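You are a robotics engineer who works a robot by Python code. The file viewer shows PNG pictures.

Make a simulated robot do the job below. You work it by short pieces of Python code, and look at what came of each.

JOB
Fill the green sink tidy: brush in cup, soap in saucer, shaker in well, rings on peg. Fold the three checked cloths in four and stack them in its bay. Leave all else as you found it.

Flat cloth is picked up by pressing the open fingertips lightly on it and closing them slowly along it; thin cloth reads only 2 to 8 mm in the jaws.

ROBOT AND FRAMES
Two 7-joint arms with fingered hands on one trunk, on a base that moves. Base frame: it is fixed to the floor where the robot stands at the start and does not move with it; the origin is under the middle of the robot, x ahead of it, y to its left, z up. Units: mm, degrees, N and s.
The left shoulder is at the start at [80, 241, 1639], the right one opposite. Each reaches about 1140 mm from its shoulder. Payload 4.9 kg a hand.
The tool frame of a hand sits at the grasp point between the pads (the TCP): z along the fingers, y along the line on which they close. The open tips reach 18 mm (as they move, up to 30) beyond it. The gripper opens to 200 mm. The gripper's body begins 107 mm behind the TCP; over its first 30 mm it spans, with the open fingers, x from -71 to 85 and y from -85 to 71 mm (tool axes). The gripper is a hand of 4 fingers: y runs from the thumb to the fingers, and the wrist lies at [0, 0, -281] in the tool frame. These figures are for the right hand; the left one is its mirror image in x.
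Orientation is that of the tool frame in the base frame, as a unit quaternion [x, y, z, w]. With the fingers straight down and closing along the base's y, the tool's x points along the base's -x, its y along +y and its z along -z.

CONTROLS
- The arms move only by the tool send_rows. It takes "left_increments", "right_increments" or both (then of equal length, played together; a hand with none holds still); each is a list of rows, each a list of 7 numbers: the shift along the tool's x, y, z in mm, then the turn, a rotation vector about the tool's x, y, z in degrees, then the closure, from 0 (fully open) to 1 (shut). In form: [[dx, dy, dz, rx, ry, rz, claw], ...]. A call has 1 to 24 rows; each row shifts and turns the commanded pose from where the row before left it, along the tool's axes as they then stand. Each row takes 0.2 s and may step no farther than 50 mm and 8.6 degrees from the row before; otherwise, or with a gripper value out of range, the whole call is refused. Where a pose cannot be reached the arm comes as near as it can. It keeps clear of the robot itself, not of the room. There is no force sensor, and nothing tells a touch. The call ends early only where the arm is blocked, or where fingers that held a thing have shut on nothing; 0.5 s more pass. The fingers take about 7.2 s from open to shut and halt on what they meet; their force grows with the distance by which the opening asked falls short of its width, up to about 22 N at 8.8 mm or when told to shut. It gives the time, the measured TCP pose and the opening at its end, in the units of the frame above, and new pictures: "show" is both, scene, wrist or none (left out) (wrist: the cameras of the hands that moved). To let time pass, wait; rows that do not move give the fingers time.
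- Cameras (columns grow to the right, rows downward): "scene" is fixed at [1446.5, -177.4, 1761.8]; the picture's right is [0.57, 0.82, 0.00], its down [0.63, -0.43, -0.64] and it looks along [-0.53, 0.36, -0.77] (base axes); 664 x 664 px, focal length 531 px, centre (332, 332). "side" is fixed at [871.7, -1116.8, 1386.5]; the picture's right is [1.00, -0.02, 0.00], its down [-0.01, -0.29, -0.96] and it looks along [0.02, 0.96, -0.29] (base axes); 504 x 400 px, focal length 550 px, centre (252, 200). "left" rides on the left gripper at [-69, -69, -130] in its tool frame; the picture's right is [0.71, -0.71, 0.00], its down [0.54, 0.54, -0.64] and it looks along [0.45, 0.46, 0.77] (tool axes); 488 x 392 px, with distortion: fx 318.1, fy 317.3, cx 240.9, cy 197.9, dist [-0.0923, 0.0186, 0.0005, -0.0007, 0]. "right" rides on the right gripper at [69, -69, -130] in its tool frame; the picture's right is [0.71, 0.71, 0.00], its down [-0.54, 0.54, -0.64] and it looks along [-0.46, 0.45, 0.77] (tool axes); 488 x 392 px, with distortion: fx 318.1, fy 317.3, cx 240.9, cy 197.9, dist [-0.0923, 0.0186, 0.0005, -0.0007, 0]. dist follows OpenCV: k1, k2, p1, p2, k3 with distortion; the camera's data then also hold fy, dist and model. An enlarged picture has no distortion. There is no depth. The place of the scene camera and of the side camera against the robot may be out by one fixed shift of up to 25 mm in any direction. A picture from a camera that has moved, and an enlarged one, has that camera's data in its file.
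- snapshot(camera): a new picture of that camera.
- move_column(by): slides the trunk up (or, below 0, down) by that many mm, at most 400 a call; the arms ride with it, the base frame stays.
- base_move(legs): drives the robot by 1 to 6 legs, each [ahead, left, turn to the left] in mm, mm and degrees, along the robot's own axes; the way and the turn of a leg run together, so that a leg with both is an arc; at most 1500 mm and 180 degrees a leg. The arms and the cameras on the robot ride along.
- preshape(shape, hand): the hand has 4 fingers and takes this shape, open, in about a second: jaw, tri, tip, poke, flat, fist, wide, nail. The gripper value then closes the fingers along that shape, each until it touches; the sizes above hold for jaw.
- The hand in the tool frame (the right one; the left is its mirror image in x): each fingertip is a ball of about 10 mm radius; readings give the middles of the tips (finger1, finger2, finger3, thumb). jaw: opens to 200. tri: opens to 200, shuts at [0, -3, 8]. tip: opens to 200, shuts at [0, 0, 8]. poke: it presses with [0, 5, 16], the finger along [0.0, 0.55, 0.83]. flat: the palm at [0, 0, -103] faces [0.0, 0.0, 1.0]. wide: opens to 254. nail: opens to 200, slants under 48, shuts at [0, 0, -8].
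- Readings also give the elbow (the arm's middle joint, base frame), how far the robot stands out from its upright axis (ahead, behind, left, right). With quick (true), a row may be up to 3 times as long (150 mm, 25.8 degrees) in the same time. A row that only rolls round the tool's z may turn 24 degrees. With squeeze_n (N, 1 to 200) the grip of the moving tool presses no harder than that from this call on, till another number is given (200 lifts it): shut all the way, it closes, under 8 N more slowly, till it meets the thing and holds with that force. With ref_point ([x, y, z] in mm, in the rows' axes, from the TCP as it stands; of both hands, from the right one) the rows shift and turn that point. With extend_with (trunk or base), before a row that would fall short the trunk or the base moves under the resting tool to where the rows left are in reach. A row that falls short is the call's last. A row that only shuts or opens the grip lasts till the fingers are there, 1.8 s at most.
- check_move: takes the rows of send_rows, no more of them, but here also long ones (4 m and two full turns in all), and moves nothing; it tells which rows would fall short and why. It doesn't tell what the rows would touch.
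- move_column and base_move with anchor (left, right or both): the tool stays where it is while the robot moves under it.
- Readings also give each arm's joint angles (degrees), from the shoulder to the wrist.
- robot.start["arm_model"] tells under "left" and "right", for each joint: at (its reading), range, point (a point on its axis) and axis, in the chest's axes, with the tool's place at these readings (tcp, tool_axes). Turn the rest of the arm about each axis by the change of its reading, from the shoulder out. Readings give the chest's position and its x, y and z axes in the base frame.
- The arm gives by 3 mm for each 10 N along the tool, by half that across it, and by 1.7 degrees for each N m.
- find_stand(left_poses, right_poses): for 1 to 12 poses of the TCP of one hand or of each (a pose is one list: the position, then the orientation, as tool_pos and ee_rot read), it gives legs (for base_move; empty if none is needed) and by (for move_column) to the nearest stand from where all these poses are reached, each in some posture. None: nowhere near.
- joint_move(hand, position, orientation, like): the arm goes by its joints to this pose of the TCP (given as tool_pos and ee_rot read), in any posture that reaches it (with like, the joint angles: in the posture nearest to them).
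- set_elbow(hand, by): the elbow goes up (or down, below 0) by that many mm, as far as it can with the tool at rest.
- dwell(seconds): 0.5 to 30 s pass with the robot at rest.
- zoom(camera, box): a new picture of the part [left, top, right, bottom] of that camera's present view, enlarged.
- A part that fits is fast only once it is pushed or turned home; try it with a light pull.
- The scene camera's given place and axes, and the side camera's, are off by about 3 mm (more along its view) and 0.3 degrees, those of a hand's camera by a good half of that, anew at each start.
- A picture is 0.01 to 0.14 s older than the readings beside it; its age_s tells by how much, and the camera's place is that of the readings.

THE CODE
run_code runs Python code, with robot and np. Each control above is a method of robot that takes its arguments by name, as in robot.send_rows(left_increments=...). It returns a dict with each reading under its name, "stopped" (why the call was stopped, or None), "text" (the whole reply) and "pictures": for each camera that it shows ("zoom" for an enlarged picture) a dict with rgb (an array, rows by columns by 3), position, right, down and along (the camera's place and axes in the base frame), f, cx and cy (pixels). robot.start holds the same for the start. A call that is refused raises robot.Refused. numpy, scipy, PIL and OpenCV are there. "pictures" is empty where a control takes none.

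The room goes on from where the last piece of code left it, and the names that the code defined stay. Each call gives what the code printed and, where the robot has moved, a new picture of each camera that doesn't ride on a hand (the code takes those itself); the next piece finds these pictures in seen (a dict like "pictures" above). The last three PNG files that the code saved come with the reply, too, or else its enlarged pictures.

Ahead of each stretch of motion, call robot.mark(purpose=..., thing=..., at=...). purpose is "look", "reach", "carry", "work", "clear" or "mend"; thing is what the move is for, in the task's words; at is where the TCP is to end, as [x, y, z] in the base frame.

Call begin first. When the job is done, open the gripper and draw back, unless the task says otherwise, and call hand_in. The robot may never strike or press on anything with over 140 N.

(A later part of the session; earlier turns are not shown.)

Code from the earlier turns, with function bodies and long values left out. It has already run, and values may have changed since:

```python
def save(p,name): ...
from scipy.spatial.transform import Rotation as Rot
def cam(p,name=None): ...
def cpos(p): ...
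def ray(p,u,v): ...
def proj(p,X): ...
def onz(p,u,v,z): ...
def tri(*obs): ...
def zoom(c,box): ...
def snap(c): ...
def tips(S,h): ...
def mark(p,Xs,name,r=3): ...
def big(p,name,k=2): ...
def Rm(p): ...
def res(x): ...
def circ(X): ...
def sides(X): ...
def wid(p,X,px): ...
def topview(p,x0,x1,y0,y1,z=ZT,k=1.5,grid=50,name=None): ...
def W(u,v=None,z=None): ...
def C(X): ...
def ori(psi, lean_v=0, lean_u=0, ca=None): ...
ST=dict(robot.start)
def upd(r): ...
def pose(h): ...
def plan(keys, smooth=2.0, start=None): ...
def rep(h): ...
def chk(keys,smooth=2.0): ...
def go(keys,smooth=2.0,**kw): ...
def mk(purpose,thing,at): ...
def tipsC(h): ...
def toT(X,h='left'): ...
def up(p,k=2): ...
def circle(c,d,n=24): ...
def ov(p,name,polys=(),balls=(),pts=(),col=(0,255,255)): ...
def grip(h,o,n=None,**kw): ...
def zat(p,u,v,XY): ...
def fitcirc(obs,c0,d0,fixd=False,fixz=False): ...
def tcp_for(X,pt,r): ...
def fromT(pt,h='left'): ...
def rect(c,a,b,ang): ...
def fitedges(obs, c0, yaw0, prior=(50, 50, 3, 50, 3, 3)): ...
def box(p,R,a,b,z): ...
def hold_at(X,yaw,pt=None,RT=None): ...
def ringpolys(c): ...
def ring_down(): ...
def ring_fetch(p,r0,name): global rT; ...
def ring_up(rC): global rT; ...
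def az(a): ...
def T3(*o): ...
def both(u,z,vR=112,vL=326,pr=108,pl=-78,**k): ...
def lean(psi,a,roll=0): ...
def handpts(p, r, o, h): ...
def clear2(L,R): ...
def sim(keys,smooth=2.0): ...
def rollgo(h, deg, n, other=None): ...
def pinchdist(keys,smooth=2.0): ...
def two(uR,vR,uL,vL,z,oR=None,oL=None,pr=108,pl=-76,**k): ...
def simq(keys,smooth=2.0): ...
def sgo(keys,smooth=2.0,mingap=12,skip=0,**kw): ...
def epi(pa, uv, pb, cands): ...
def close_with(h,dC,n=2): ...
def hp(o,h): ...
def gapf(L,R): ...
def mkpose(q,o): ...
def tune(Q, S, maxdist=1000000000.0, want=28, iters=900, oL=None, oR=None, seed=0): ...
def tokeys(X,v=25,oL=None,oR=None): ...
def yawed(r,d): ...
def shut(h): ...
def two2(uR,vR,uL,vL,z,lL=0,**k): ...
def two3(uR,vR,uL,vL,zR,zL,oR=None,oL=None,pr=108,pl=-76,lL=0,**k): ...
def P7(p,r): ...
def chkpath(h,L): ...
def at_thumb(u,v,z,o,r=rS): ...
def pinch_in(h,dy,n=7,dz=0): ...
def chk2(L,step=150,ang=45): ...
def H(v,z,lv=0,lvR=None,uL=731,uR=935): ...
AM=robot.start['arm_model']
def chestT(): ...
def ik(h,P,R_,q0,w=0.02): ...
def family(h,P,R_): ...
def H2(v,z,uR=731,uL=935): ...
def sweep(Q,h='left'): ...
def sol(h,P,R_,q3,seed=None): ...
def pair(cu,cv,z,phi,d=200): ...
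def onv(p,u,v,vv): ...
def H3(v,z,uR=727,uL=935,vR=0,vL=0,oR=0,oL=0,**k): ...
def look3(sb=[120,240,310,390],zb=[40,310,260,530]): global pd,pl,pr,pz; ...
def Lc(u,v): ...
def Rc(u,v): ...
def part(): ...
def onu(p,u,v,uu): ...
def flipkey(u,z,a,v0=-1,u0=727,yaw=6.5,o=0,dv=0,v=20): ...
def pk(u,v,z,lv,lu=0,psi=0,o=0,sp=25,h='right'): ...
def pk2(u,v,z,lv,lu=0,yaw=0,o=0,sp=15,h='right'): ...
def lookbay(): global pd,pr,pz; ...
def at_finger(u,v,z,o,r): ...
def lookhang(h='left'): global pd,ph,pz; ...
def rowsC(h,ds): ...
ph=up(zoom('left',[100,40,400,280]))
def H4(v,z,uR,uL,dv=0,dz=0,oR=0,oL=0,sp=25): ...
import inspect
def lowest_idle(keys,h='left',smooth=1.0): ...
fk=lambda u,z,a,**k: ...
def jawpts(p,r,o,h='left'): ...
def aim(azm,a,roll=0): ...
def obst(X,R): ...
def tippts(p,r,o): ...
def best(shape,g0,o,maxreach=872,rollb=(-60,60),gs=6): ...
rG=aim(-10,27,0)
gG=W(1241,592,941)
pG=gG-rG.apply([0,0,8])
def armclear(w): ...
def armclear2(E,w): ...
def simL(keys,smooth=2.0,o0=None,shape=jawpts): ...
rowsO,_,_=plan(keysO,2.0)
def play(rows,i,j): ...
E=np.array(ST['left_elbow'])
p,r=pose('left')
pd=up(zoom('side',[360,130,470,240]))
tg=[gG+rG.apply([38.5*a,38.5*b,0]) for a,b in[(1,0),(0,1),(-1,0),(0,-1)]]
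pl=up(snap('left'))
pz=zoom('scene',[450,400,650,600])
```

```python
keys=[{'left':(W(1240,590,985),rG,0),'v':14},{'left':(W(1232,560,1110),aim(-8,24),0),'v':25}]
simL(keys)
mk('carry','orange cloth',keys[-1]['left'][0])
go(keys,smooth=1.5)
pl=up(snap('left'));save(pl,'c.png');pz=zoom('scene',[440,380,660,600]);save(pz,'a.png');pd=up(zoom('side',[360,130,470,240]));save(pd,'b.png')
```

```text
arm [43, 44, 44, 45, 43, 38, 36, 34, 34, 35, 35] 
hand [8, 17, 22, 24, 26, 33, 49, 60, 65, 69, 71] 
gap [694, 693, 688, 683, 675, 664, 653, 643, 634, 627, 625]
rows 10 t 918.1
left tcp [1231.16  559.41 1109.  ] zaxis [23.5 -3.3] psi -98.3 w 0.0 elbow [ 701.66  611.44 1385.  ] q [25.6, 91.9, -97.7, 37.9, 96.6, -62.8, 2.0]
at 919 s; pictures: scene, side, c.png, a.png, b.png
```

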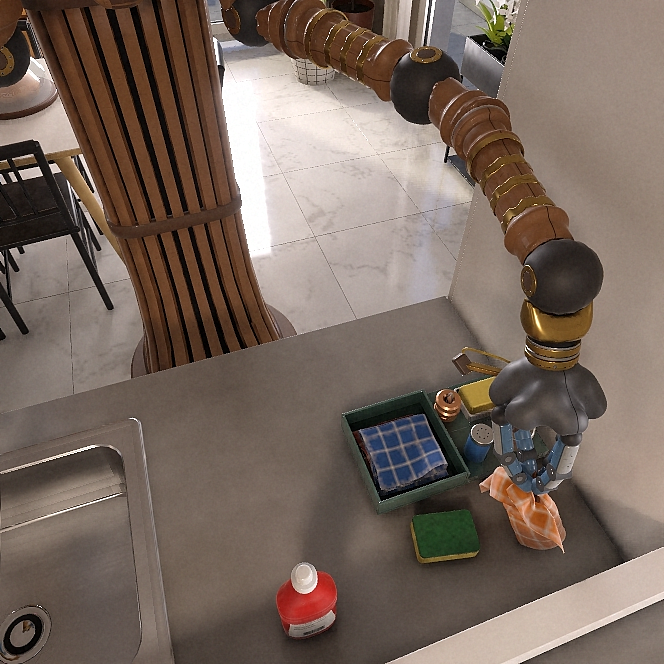

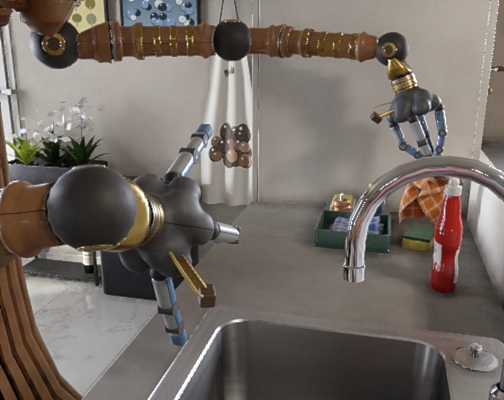

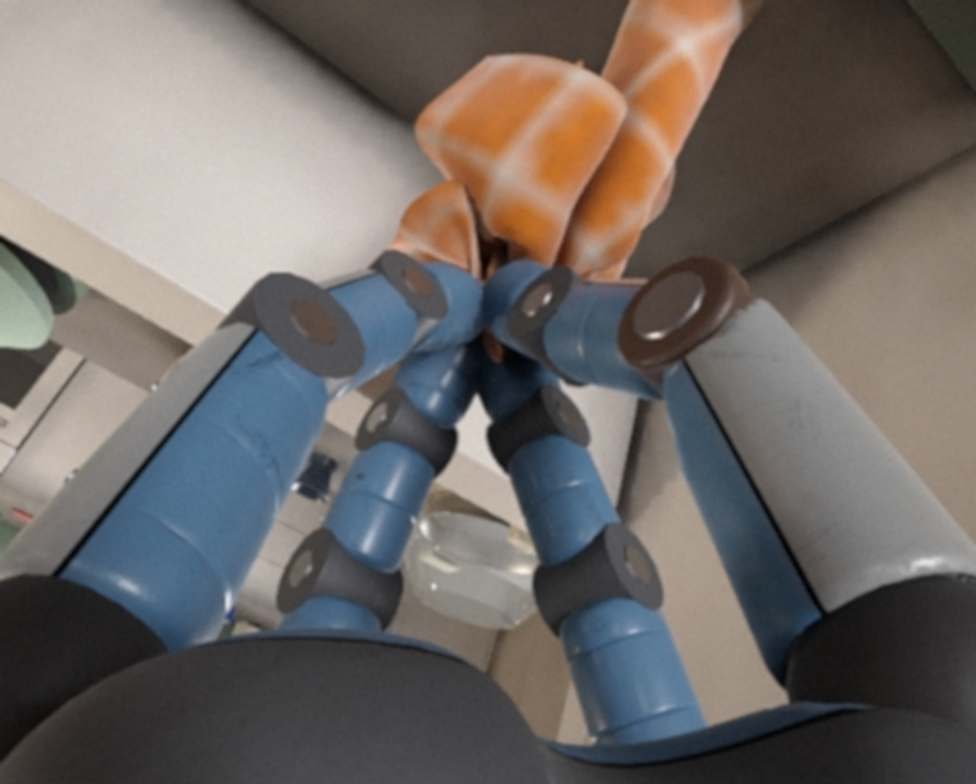

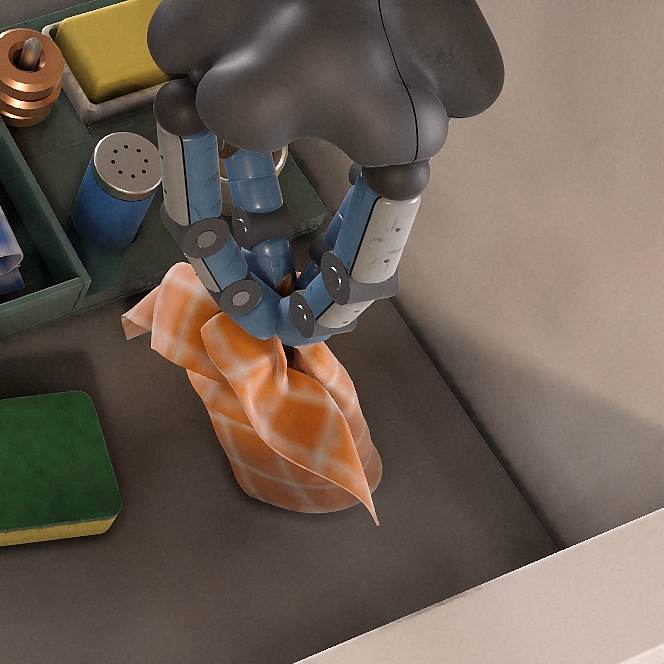

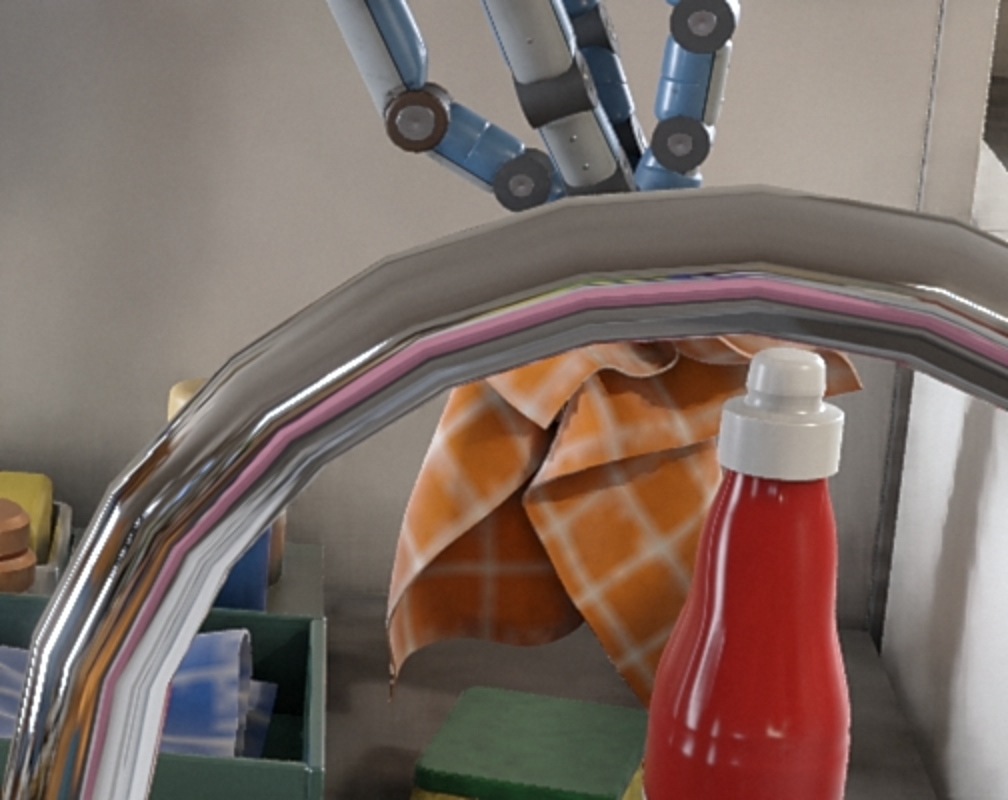

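```python
keys=[{'left':(W(1190,440,1215),aim(-4,16),0),'v':35},{'left':(W(1080,300,1280),aim(-3,9),0),'v':40},{'left':(W(905,100,1300),aim(-4,3),0),'v':40}]
simL(keys);chk2(keys)
mk('carry','orange cloth',keys[-1]['left'][0])
go(keys)
upd(robot.dwell(seconds=0.8))
pz=zoom('scene',[30,230,260,460]);pd=up(zoom('side',[150,60,380,242]));pr=up(snap('right'));save(pz,'a.png');save(pd,'b.png');save(pr,'c.png')
```

```text
arm [36, 39, 45, 54, 66, 74, 76, 76, 80, 86, 93, 99, 106, 115, 127, 141, 157, 170, 175] 
hand [78, 96, 120, 144, 149, 148, 147, 147, 153, 164, 181, 200, 220, 239, 258, 278, 302, 321, 328] 
gap [617, 597, 570, 544, 519, 493, 464, 433, 404, 375, 347, 318, 290, 263, 230, 197, 165, 144, 136]
[2, 4, 6] every row is in reach
rows 19 t 924.5
left tcp [ 905.42   99.43 1299.8 ] zaxis [ 3.3 -0.3] psi -93.6 w 0.0 elbow [ 701.5   476.81 1543.  ] q [8.7, 112.3, -91.0, 79.1, 109.1, -91.5, 65.0]
at 926 s; pictures: scene, side, a.png, b.png, c.png
```

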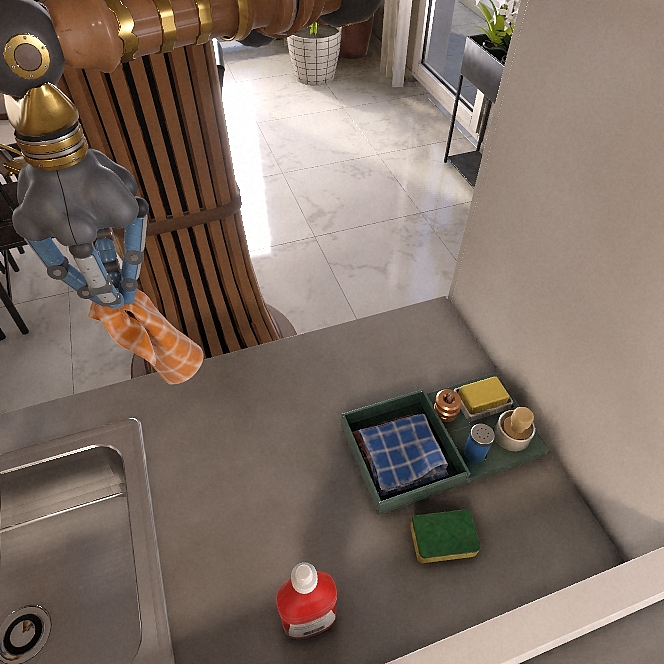

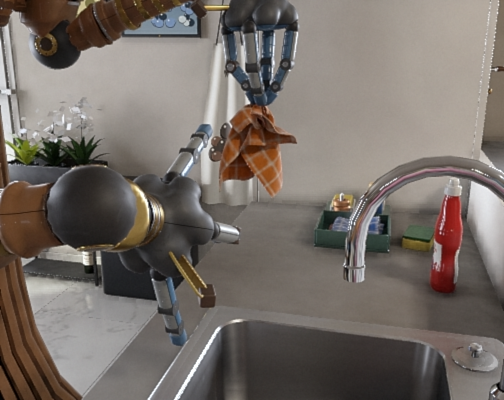

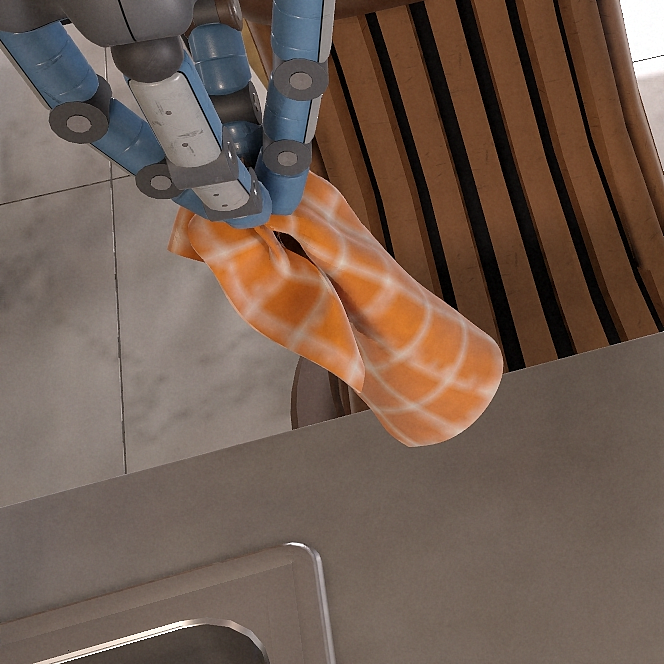

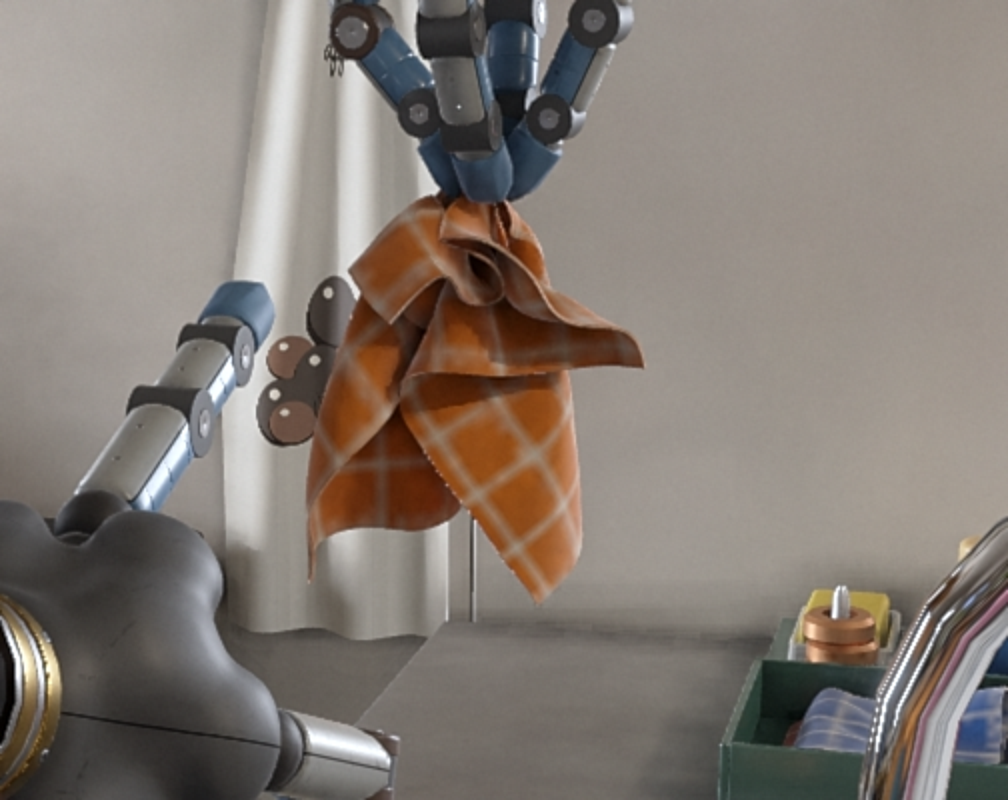

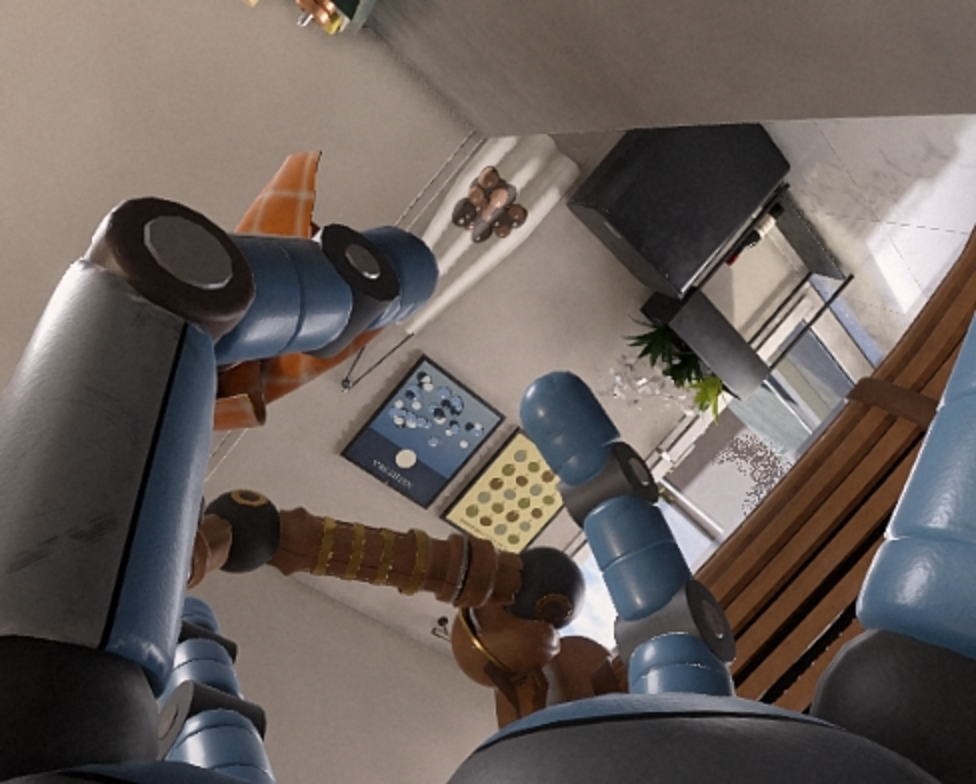

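```python
pr=up(snap('right'));pq=up(zoom('right',[90,60,210,220]));save(pq,'c.png');pl=up(snap('left'));save(pl,'a.png')
pd=up(zoom('side',[195,95,315,200]));save(pd,'b.png')
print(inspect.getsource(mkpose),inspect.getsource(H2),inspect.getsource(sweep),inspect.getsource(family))
```

```text
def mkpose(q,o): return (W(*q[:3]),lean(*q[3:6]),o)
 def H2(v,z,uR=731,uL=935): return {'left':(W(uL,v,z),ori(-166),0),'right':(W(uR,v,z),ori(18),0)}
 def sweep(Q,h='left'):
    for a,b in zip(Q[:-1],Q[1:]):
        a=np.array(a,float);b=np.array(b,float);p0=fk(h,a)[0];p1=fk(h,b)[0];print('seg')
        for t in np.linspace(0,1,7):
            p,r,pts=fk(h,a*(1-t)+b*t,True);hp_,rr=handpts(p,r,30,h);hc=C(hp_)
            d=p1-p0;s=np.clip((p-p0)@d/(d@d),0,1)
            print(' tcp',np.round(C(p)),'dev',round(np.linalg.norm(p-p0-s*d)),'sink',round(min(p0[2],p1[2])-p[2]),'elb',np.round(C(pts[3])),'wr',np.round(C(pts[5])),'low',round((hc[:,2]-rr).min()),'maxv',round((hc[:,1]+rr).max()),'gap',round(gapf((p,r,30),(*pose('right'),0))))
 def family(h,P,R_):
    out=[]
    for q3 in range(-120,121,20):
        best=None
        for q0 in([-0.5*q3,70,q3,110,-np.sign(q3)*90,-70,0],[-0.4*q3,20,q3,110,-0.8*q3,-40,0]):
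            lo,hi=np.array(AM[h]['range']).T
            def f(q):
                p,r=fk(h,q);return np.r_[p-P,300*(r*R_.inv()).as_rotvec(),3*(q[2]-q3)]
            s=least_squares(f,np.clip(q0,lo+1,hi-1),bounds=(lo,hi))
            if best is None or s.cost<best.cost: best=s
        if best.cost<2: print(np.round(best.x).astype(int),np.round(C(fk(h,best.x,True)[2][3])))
at 926 s; pictures: c.png, a.png, b.png
```

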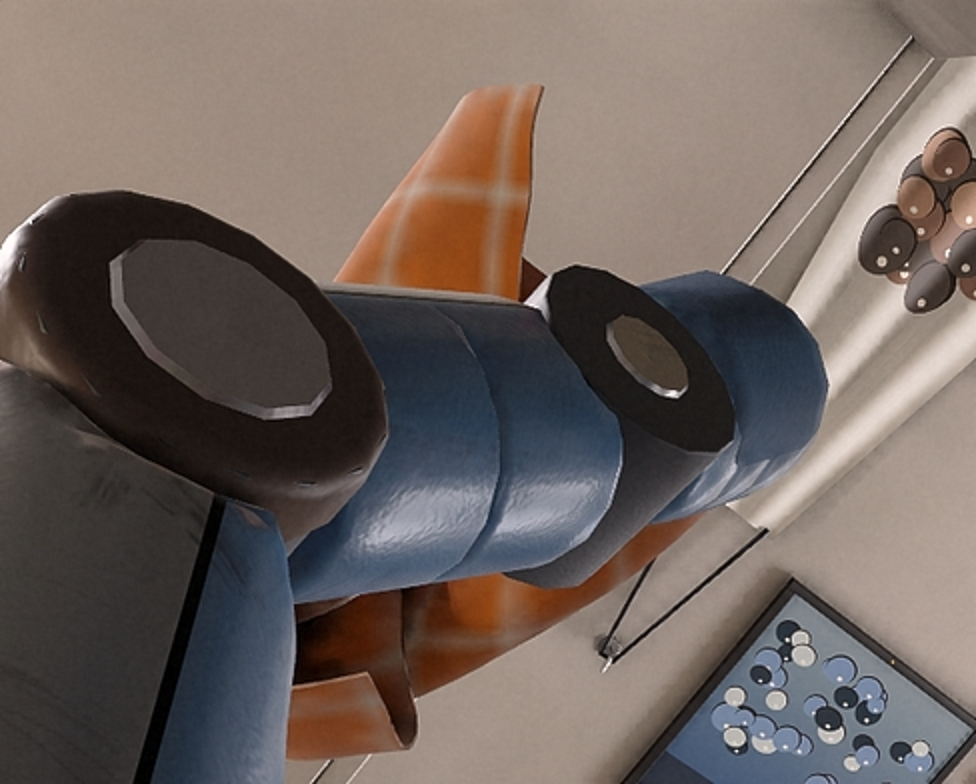

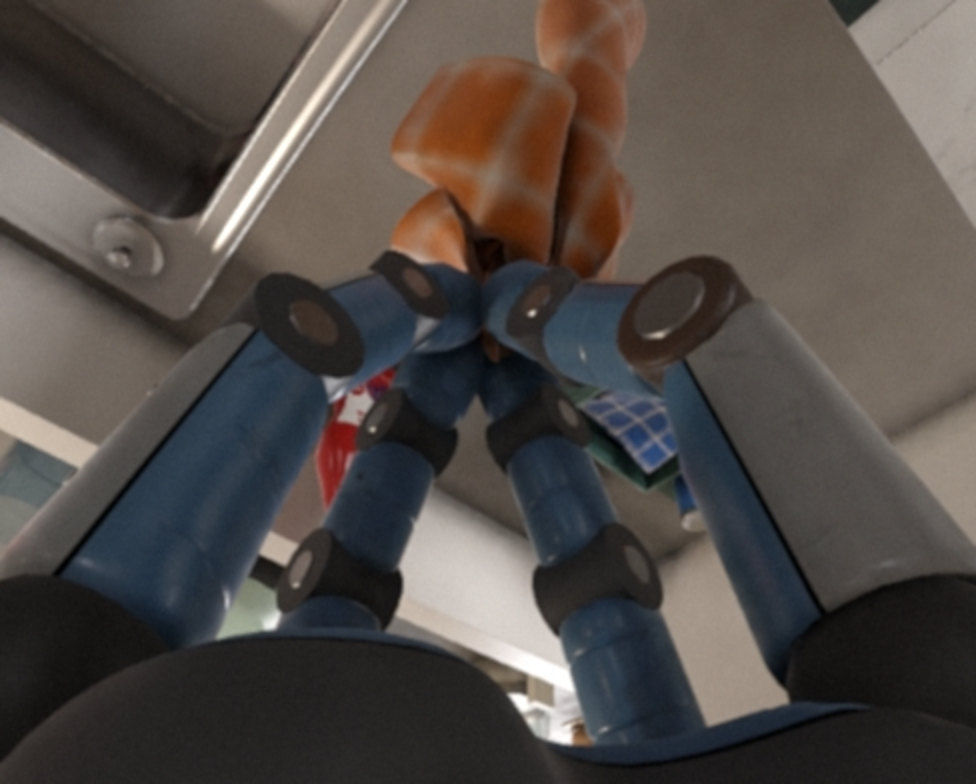

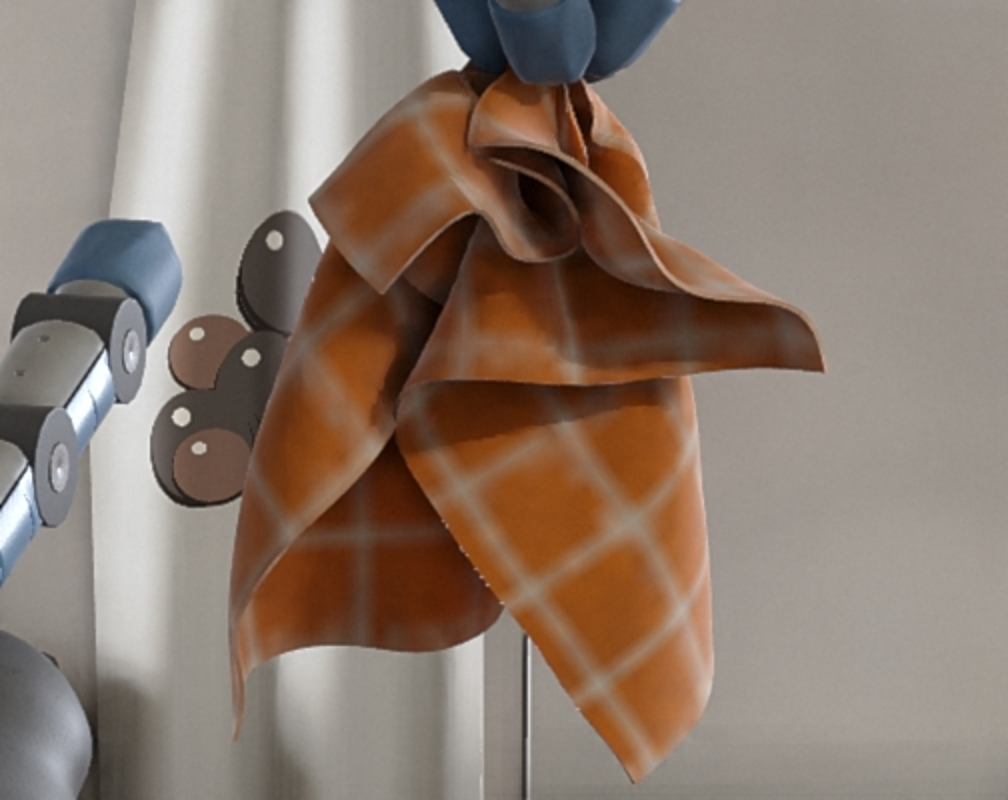

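```python
pz=zoom('scene',[75,270,215,410]);
D=T3((pd,638,782),(pq,540,88));D1=T3((pd,597,690),(pq,500,195))
for uv in[(236,742),(386,293),(310,203),(826,372),(638,782)]:
    o,d=ray(pd,*uv)
    L=[o+d*t for t in np.linspace(1100,1350,6)]
    print(uv,[np.round(C(x)).astype(int).tolist() for x in L[::5]])
ov(pz,'a.png',polys=[np.array([ray(pd,*uv)[0]+ray(pd,*uv)[1]*t for t in np.linspace(1100,1350,6)]) for uv in[(236,742),(386,293),(310,203),(826,372),(638,782)]])
```

```text
[ 922.85  117.36 1104.25] [0.3, 0.3]
[ 915.45  102.71 1130.92] [0.3, 0.3]
(236, 742) [[806, 162, 1094], [734, 392, 1026]]
(386, 293) [[837, 198, 1208], [772, 436, 1166]]
(310, 203) [[817, 196, 1231], [748, 433, 1194]]
(826, 372) [[950, 219, 1189], [911, 461, 1143]]
(638, 782) [[909, 186, 1084], [860, 421, 1014]]
at 926 s; pictures: a.png
```

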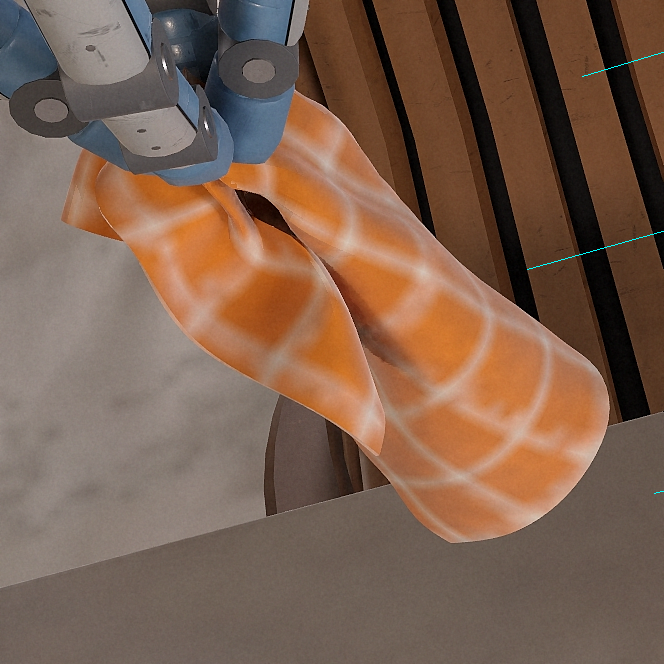

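```python
T3((pd,826,372),(pz,382,455));T3((pd,386,293),(pz,62,221));T3((pd,638,782),(pz,452,542))
L=[np.array([W(onv(pd,*uv,vv)) for vv in np.linspace(30,170,8)]) for uv in[(236,742),(386,293),(310,203),(240,610),(245,672)]]
ov(pz,'a.png',polys=L,pts=list(L[0]));ov(pl,'b.png',polys=L,pts=list(L[0]));ov(pr,'c.png',polys=L,pts=list(L[0]));print(C(L[0]))
```

```text
[ 965.63  119.92 1208.06] [0.2, 0.2]
[ 876.49   49.01 1235.17] [1.2, 1.2]
[ 921.54  121.32 1103.43] [0.4, 0.4]
[[ 846.95   30.   1132.9 ]
 [ 840.71   50.   1126.98]
 [ 834.46   70.   1121.06]
 [ 828.22   90.   1115.14]
 [ 821.97  110.   1109.22]
 [ 815.73  130.   1103.3 ]
 [ 809.48  150.   1097.38]
 [ 803.24  170.   1091.46]]
at 926 s; pictures: a.png, b.png, c.png
```

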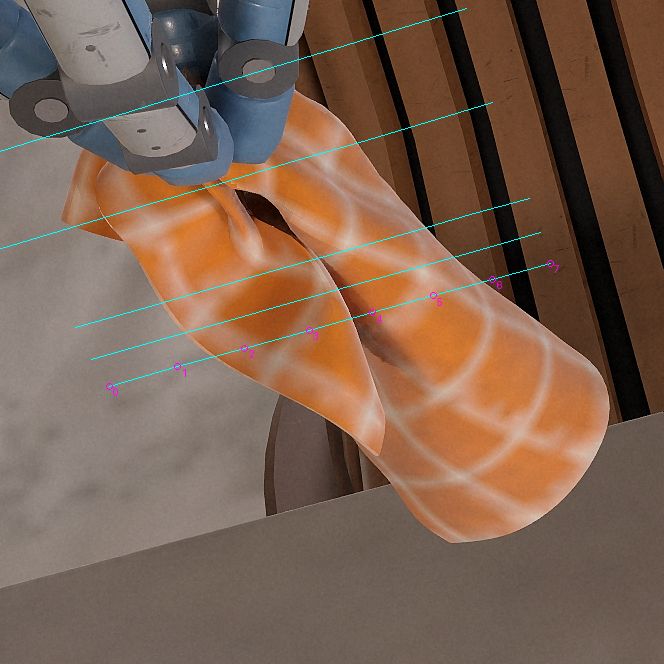

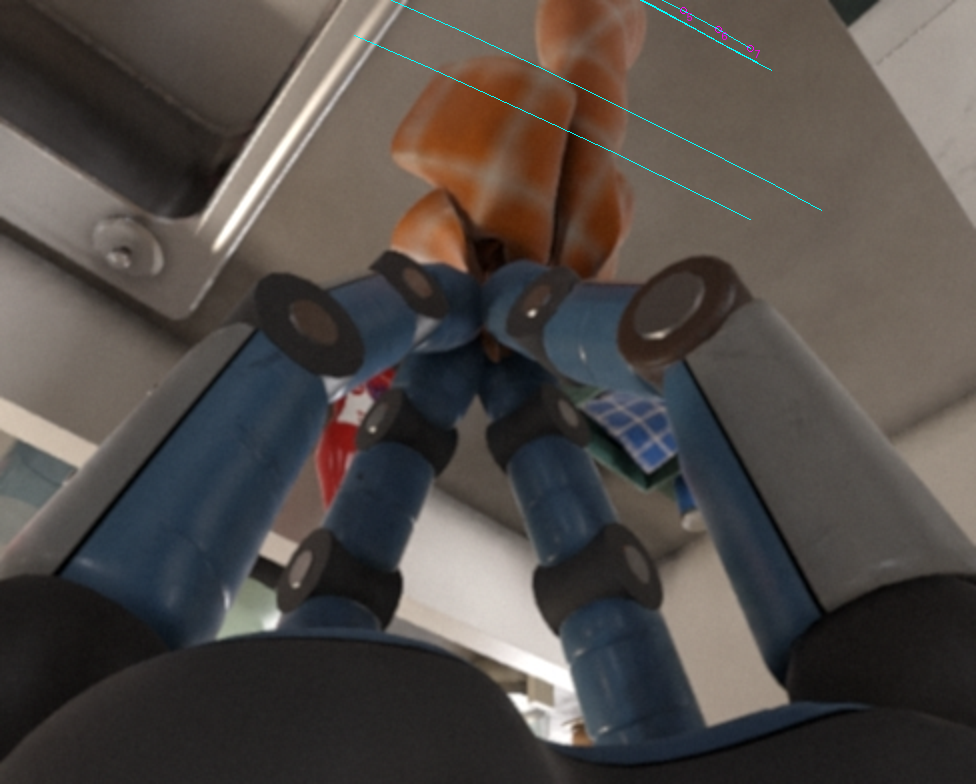

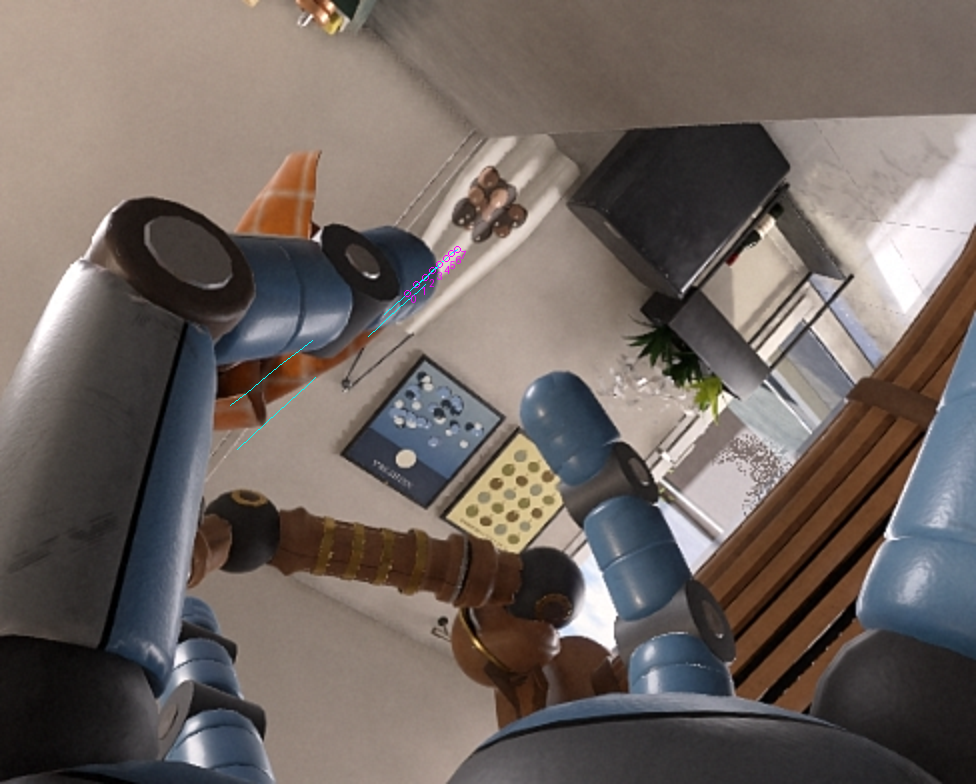

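```python
for ps_,a,ro in[(104,90,0),(95,90,0),(95,100,0),(95,80,0),(95,90,12),(95,90,-12),(85,90,0)]:
    q,e=ik('right',W(835,80,1135),lean(ps_,a,ro),ST['right_joint angles']);print(ps_,a,ro,np.round(q),round(e,1))
    chkpath('right',[(W(845,-10,1135),lean(ps_,a,ro)),(W(835,80,1135),lean(ps_,a,ro))])
```

```text
Traceback (most recent call last):
  File "code361", line 2, in <module>
    q,e=ik('right',W(835,80,1135),lean(ps_,a,ro),ST['right_joint angles']);print(ps_,a,ro,np.round(q),round(e,1))
        ~~^^^^^^^^^^^^^^^^^^^^^^^^^^^^^^^^^^^^^^^^^^^^^^^^^^^^^^^^^^^^^^^^
  File "code184", line 21, in ik
    s=least_squares(f,q0,bounds=(lo,hi));return s.x,np.linalg.norm(s.fun[:6])
  File "code184", line 20, in f
    p,r=fk(h,q);return np.r_[p-P,300*(r*R_.inv()).as_rotvec(),w*(q-q0)]
        ~~^^^^^
TypeError: <lambda>() missing 1 required positional argument: 'a'
at 926 s; pictures: none, as the robot has not moved
```

```python
flipB=fk
def fk(h,q,pts=False):
    M=AM[h];cp=np.array(ST['chest position'],float);ca=np.array(ST['chest axes'],float).reshape(3,3).T
    R_=np.eye(3);t=np.zeros(3);P=[]
    for i in range(7):
        a=np.array(M['axis'][i]);a=a/np.linalg.norm(a);p=np.array(M['point'][i]);P.append(R_@p+t)
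        Ri=Rot.from_rotvec(a*np.radians(q[i]-M['at'][i])).as_matrix()
        t=R_@(p-Ri@p)+t;R_=R_@Ri
    p=cp+ca@(R_@np.array(M['tcp'])+t);r=Rot.from_matrix(ca@R_@np.array(M['tool_axes']).T)
    return (p,r,cp+np.array(P)@ca.T) if pts else (p,r)
for h in('left','right'):
    p,r=fk(h,ST[h+'_joint angles']);print(p-pose(h)[0],np.degrees((r*pose(h)[1].inv()).magnitude()))
for ps_,a,ro in[(104,90,0),(95,90,0),(95,100,0),(95,80,0),(95,90,12),(95,90,-12),(85,90,0)]:
    q,e=ik('right',W(835,80,1135),lean(ps_,a,ro),ST['right_joint angles']);print(ps_,a,ro,np.round(q),round(e,1))
    chkpath('right',[(W(845,-10,1135),lean(ps_,a,ro)),(W(835,80,1135),lean(ps_,a,ro))])
```

```text
[-6.56  1.46  3.85] 0.34293454213433355
[-6.46  1.12  2.3 ] 0.2165064832907897
104 90 0 [  61.   49.  -77.   90.  137.  -82. -169.] 0.0
2 every row is in reach
95 90 0 [  68.   46.  -79.   98.  132.  -73. -166.] 0.0
2 every row is in reach
95 100 0 [  67.   40.  -77.   94.  137.  -76. -171.] 0.0
2 every row is in reach
95 80 0 [  67.   52.  -80.  101.  127.  -72. -160.] 0.0
2 every row is in reach
95 90 12 [  68.   48.  -81.   98.  134.  -72. -155.] 0.0
2 every row is in reach
95 90 -12 [  64.   37.  -68.   98.  123.  -81. -172.] 0.0
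2 every row is in reach
85 90 0 [  75.   42.  -82.  106.  125.  -64. -161.] 0.0
2 every row is in reach
at 926 s; pictures: scene, side
```

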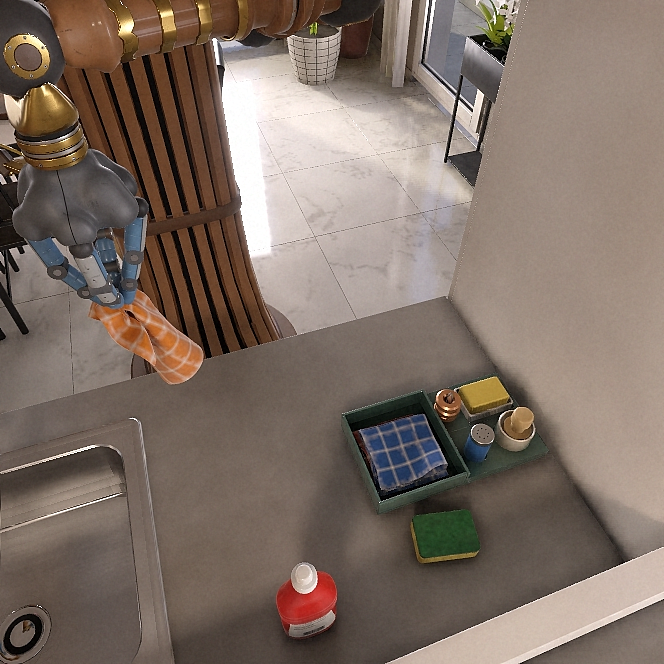

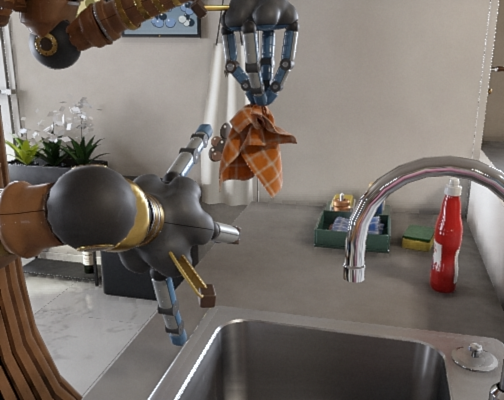

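```python
keys=[{'left':(W(905,100,1300),aim(-14,3),0),'right':(W(840,10,1128),lean(96,90,8),40),'v':30}]
simL(keys)
mk('reach','orange cloth',keys[-1]['right'][0])
go(keys)
def lookE(sb=[170,95,310,215],zb=[60,260,220,420],h='right'):
    global pz,pd,ph
    pz=zoom('scene',zb);pd=up(zoom('side',sb));ph=up(snap(h));save(pz,'a.png');save(pd,'b.png');save(ph,'c.png')
upd(robot.dwell(seconds=0.5));lookE()
```

```text
arm [175, 175, 174, 174, 174, 173, 173, 173] 
hand [327, 328, 329, 329, 330, 331, 332, 332] 
gap [131, 119, 104, 90, 77, 65, 59, 57]
rows 8 t 927.8
left tcp [ 905.18  100.3  1300.2 ] zaxis [ 2.8 -0.5] psi -104.0 w 0.0 elbow [ 703.17  478.29 1539.  ] q [8.8, 111.4, -90.1, 78.9, 108.5, -92.2, 54.7]
right tcp [ 839.98    9.84 1128.6 ] zaxis [-6. 84.] psi 96.0 w 39.0 elbow [ 461.15 -318.5  1060.  ] q [69.2, 43.5, -72.2, 92.5, 131.2, -84.8, -158.1]
at 928 s; pictures: scene, side, a.png, b.png, c.png
```

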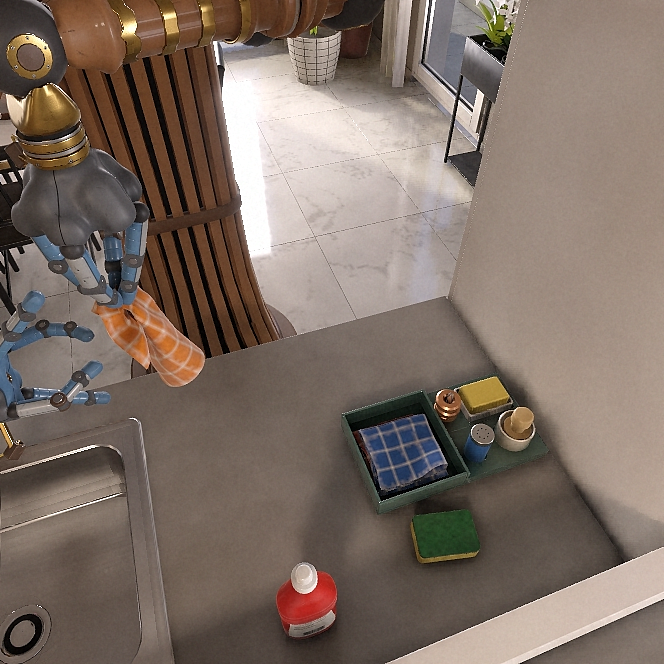

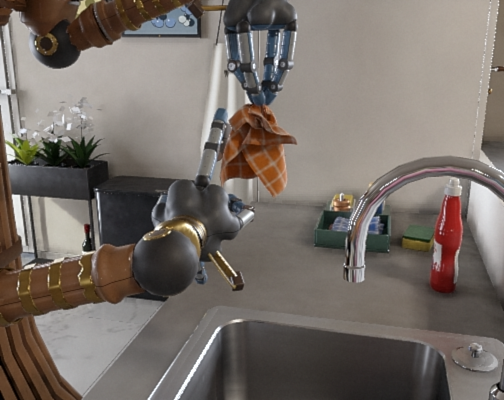

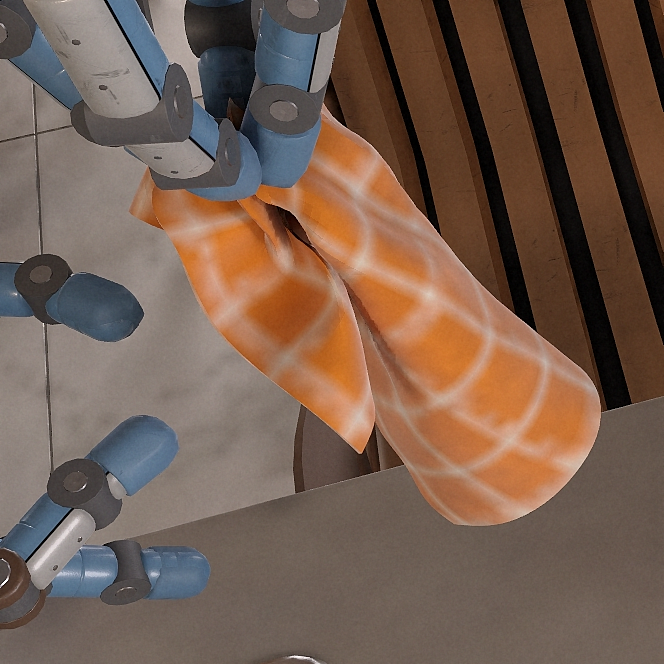

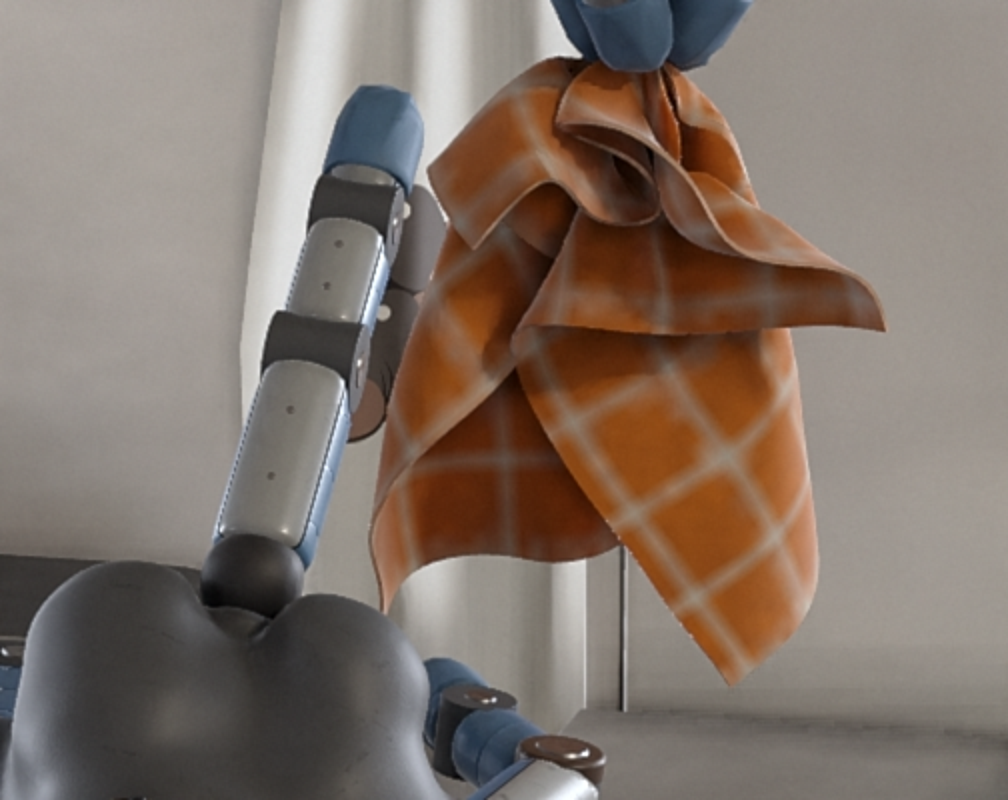

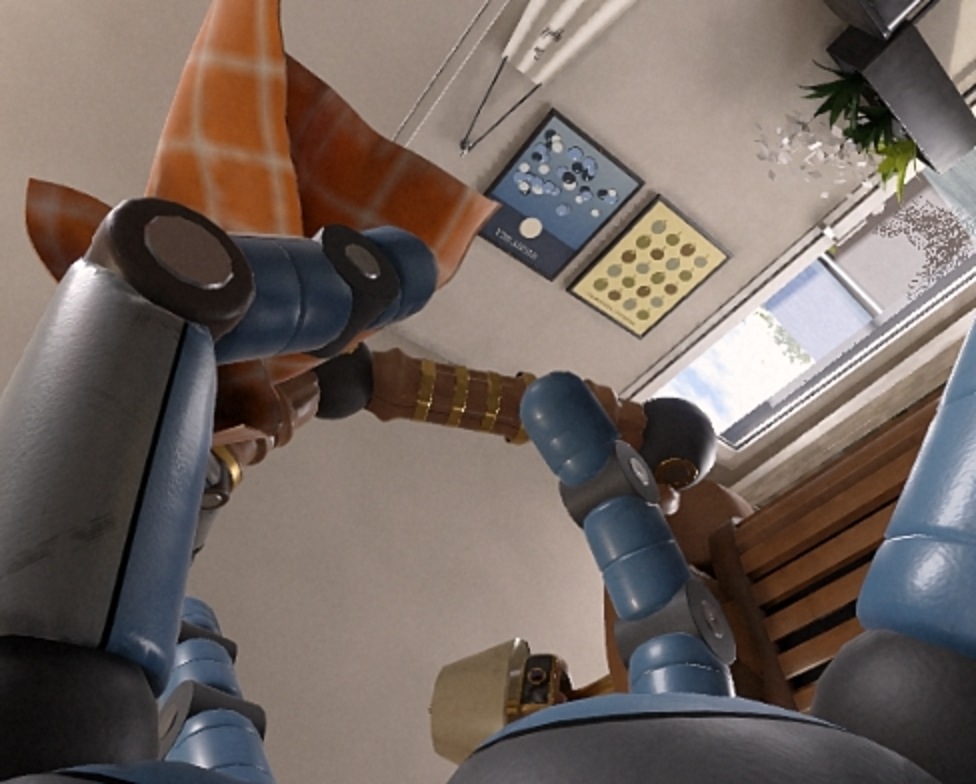

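```python
Ec=epi(ph,(500,205),pd,[(384,605),(388,630),(392,650)])
up1=[(385,610),(378,570),(371,540),(375,510),(388,480),(410,460),(460,415)]
lo1=[(388,615),(396,592),(410,574),(440,559),(480,556),(540,562),(590,557),(620,545)]
for uv in[(478,232),(460,262),(440,286)]: epi(ph,uv,pd,up1)
print()
for uv in[(470,188),(440,168),(395,142),(340,103),(292,58)]: epi(ph,uv,pd,lo1)
print(tipsC('right'))
```

```text
1.2 [ 826.73  104.9  1123.71] [384. 605.]
0.0 [ 824.61  106.88 1138.24] [374.14 553.45]
0.0 [ 829.77   88.98 1144.75] [372.69 547.24]
0.0 [ 832.1    83.22 1154.48] [373.9  518.28]

0.1 [ 833.02  121.36 1130.28] [417.24 570.38]
0.0 [ 845.19  129.45 1133.01] [466.21 557.03]
0.1 [ 865.7   127.55 1133.56] [533.79 561.38]
0.5 [ 888.42  139.64 1136.79] [620. 545.]
11.7 [ 900.64  132.91 1134.72] [620. 545.]
[[ 821.33   -4.96  983.65]
 [ 810.76   15.54 1132.81]
 [ 860.8    -2.25 1272.96]
 [ 867.65   21.   1124.88]]
at 928 s; pictures: none, as the robot has not moved
```

```python
rE=lean(92,96,6);gE=W(829,110,1143);pE=gE-rE.apply([0,0,10])
keys=[{'right':(pE-rE.apply([0,0,40]),rE,38),'v':18},{'right':(pE,rE,36),'v':12}]
simL([dict(k,left=(*pose('left'),0)) for k in keys]);chk2(keys)
mk('reach','orange cloth',pE)
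go(keys,smooth=1.5);lookE();print(tipsC('right'))
```

```text
arm [173, 173, 173, 173, 173, 173, 173, 173, 173] 
hand [332, 332, 332, 332, 332, 332, 332, 332, 332] 
gap [56, 51, 46, 43, 41, 37, 36, 31, 29]
[1, 2] every row is in reach
rows 8 t 930.3
right tcp [ 829.34  100.16 1142.  ] zaxis [-2.1 83.7] psi 92.7 w 37.4 elbow [ 445.83 -272.91 1018.  ] q [68.7, 35.8, -74.8, 101.5, 127.2, -73.5, -156.9]
[[ 813.77  101.57  995.94]
 [ 800.75  106.85 1146.02]
 [ 845.     72.34 1284.79]
 [ 856.54  109.15 1139.6 ]]
at 931 s; pictures: scene, side, a.png, b.png, c.png
```

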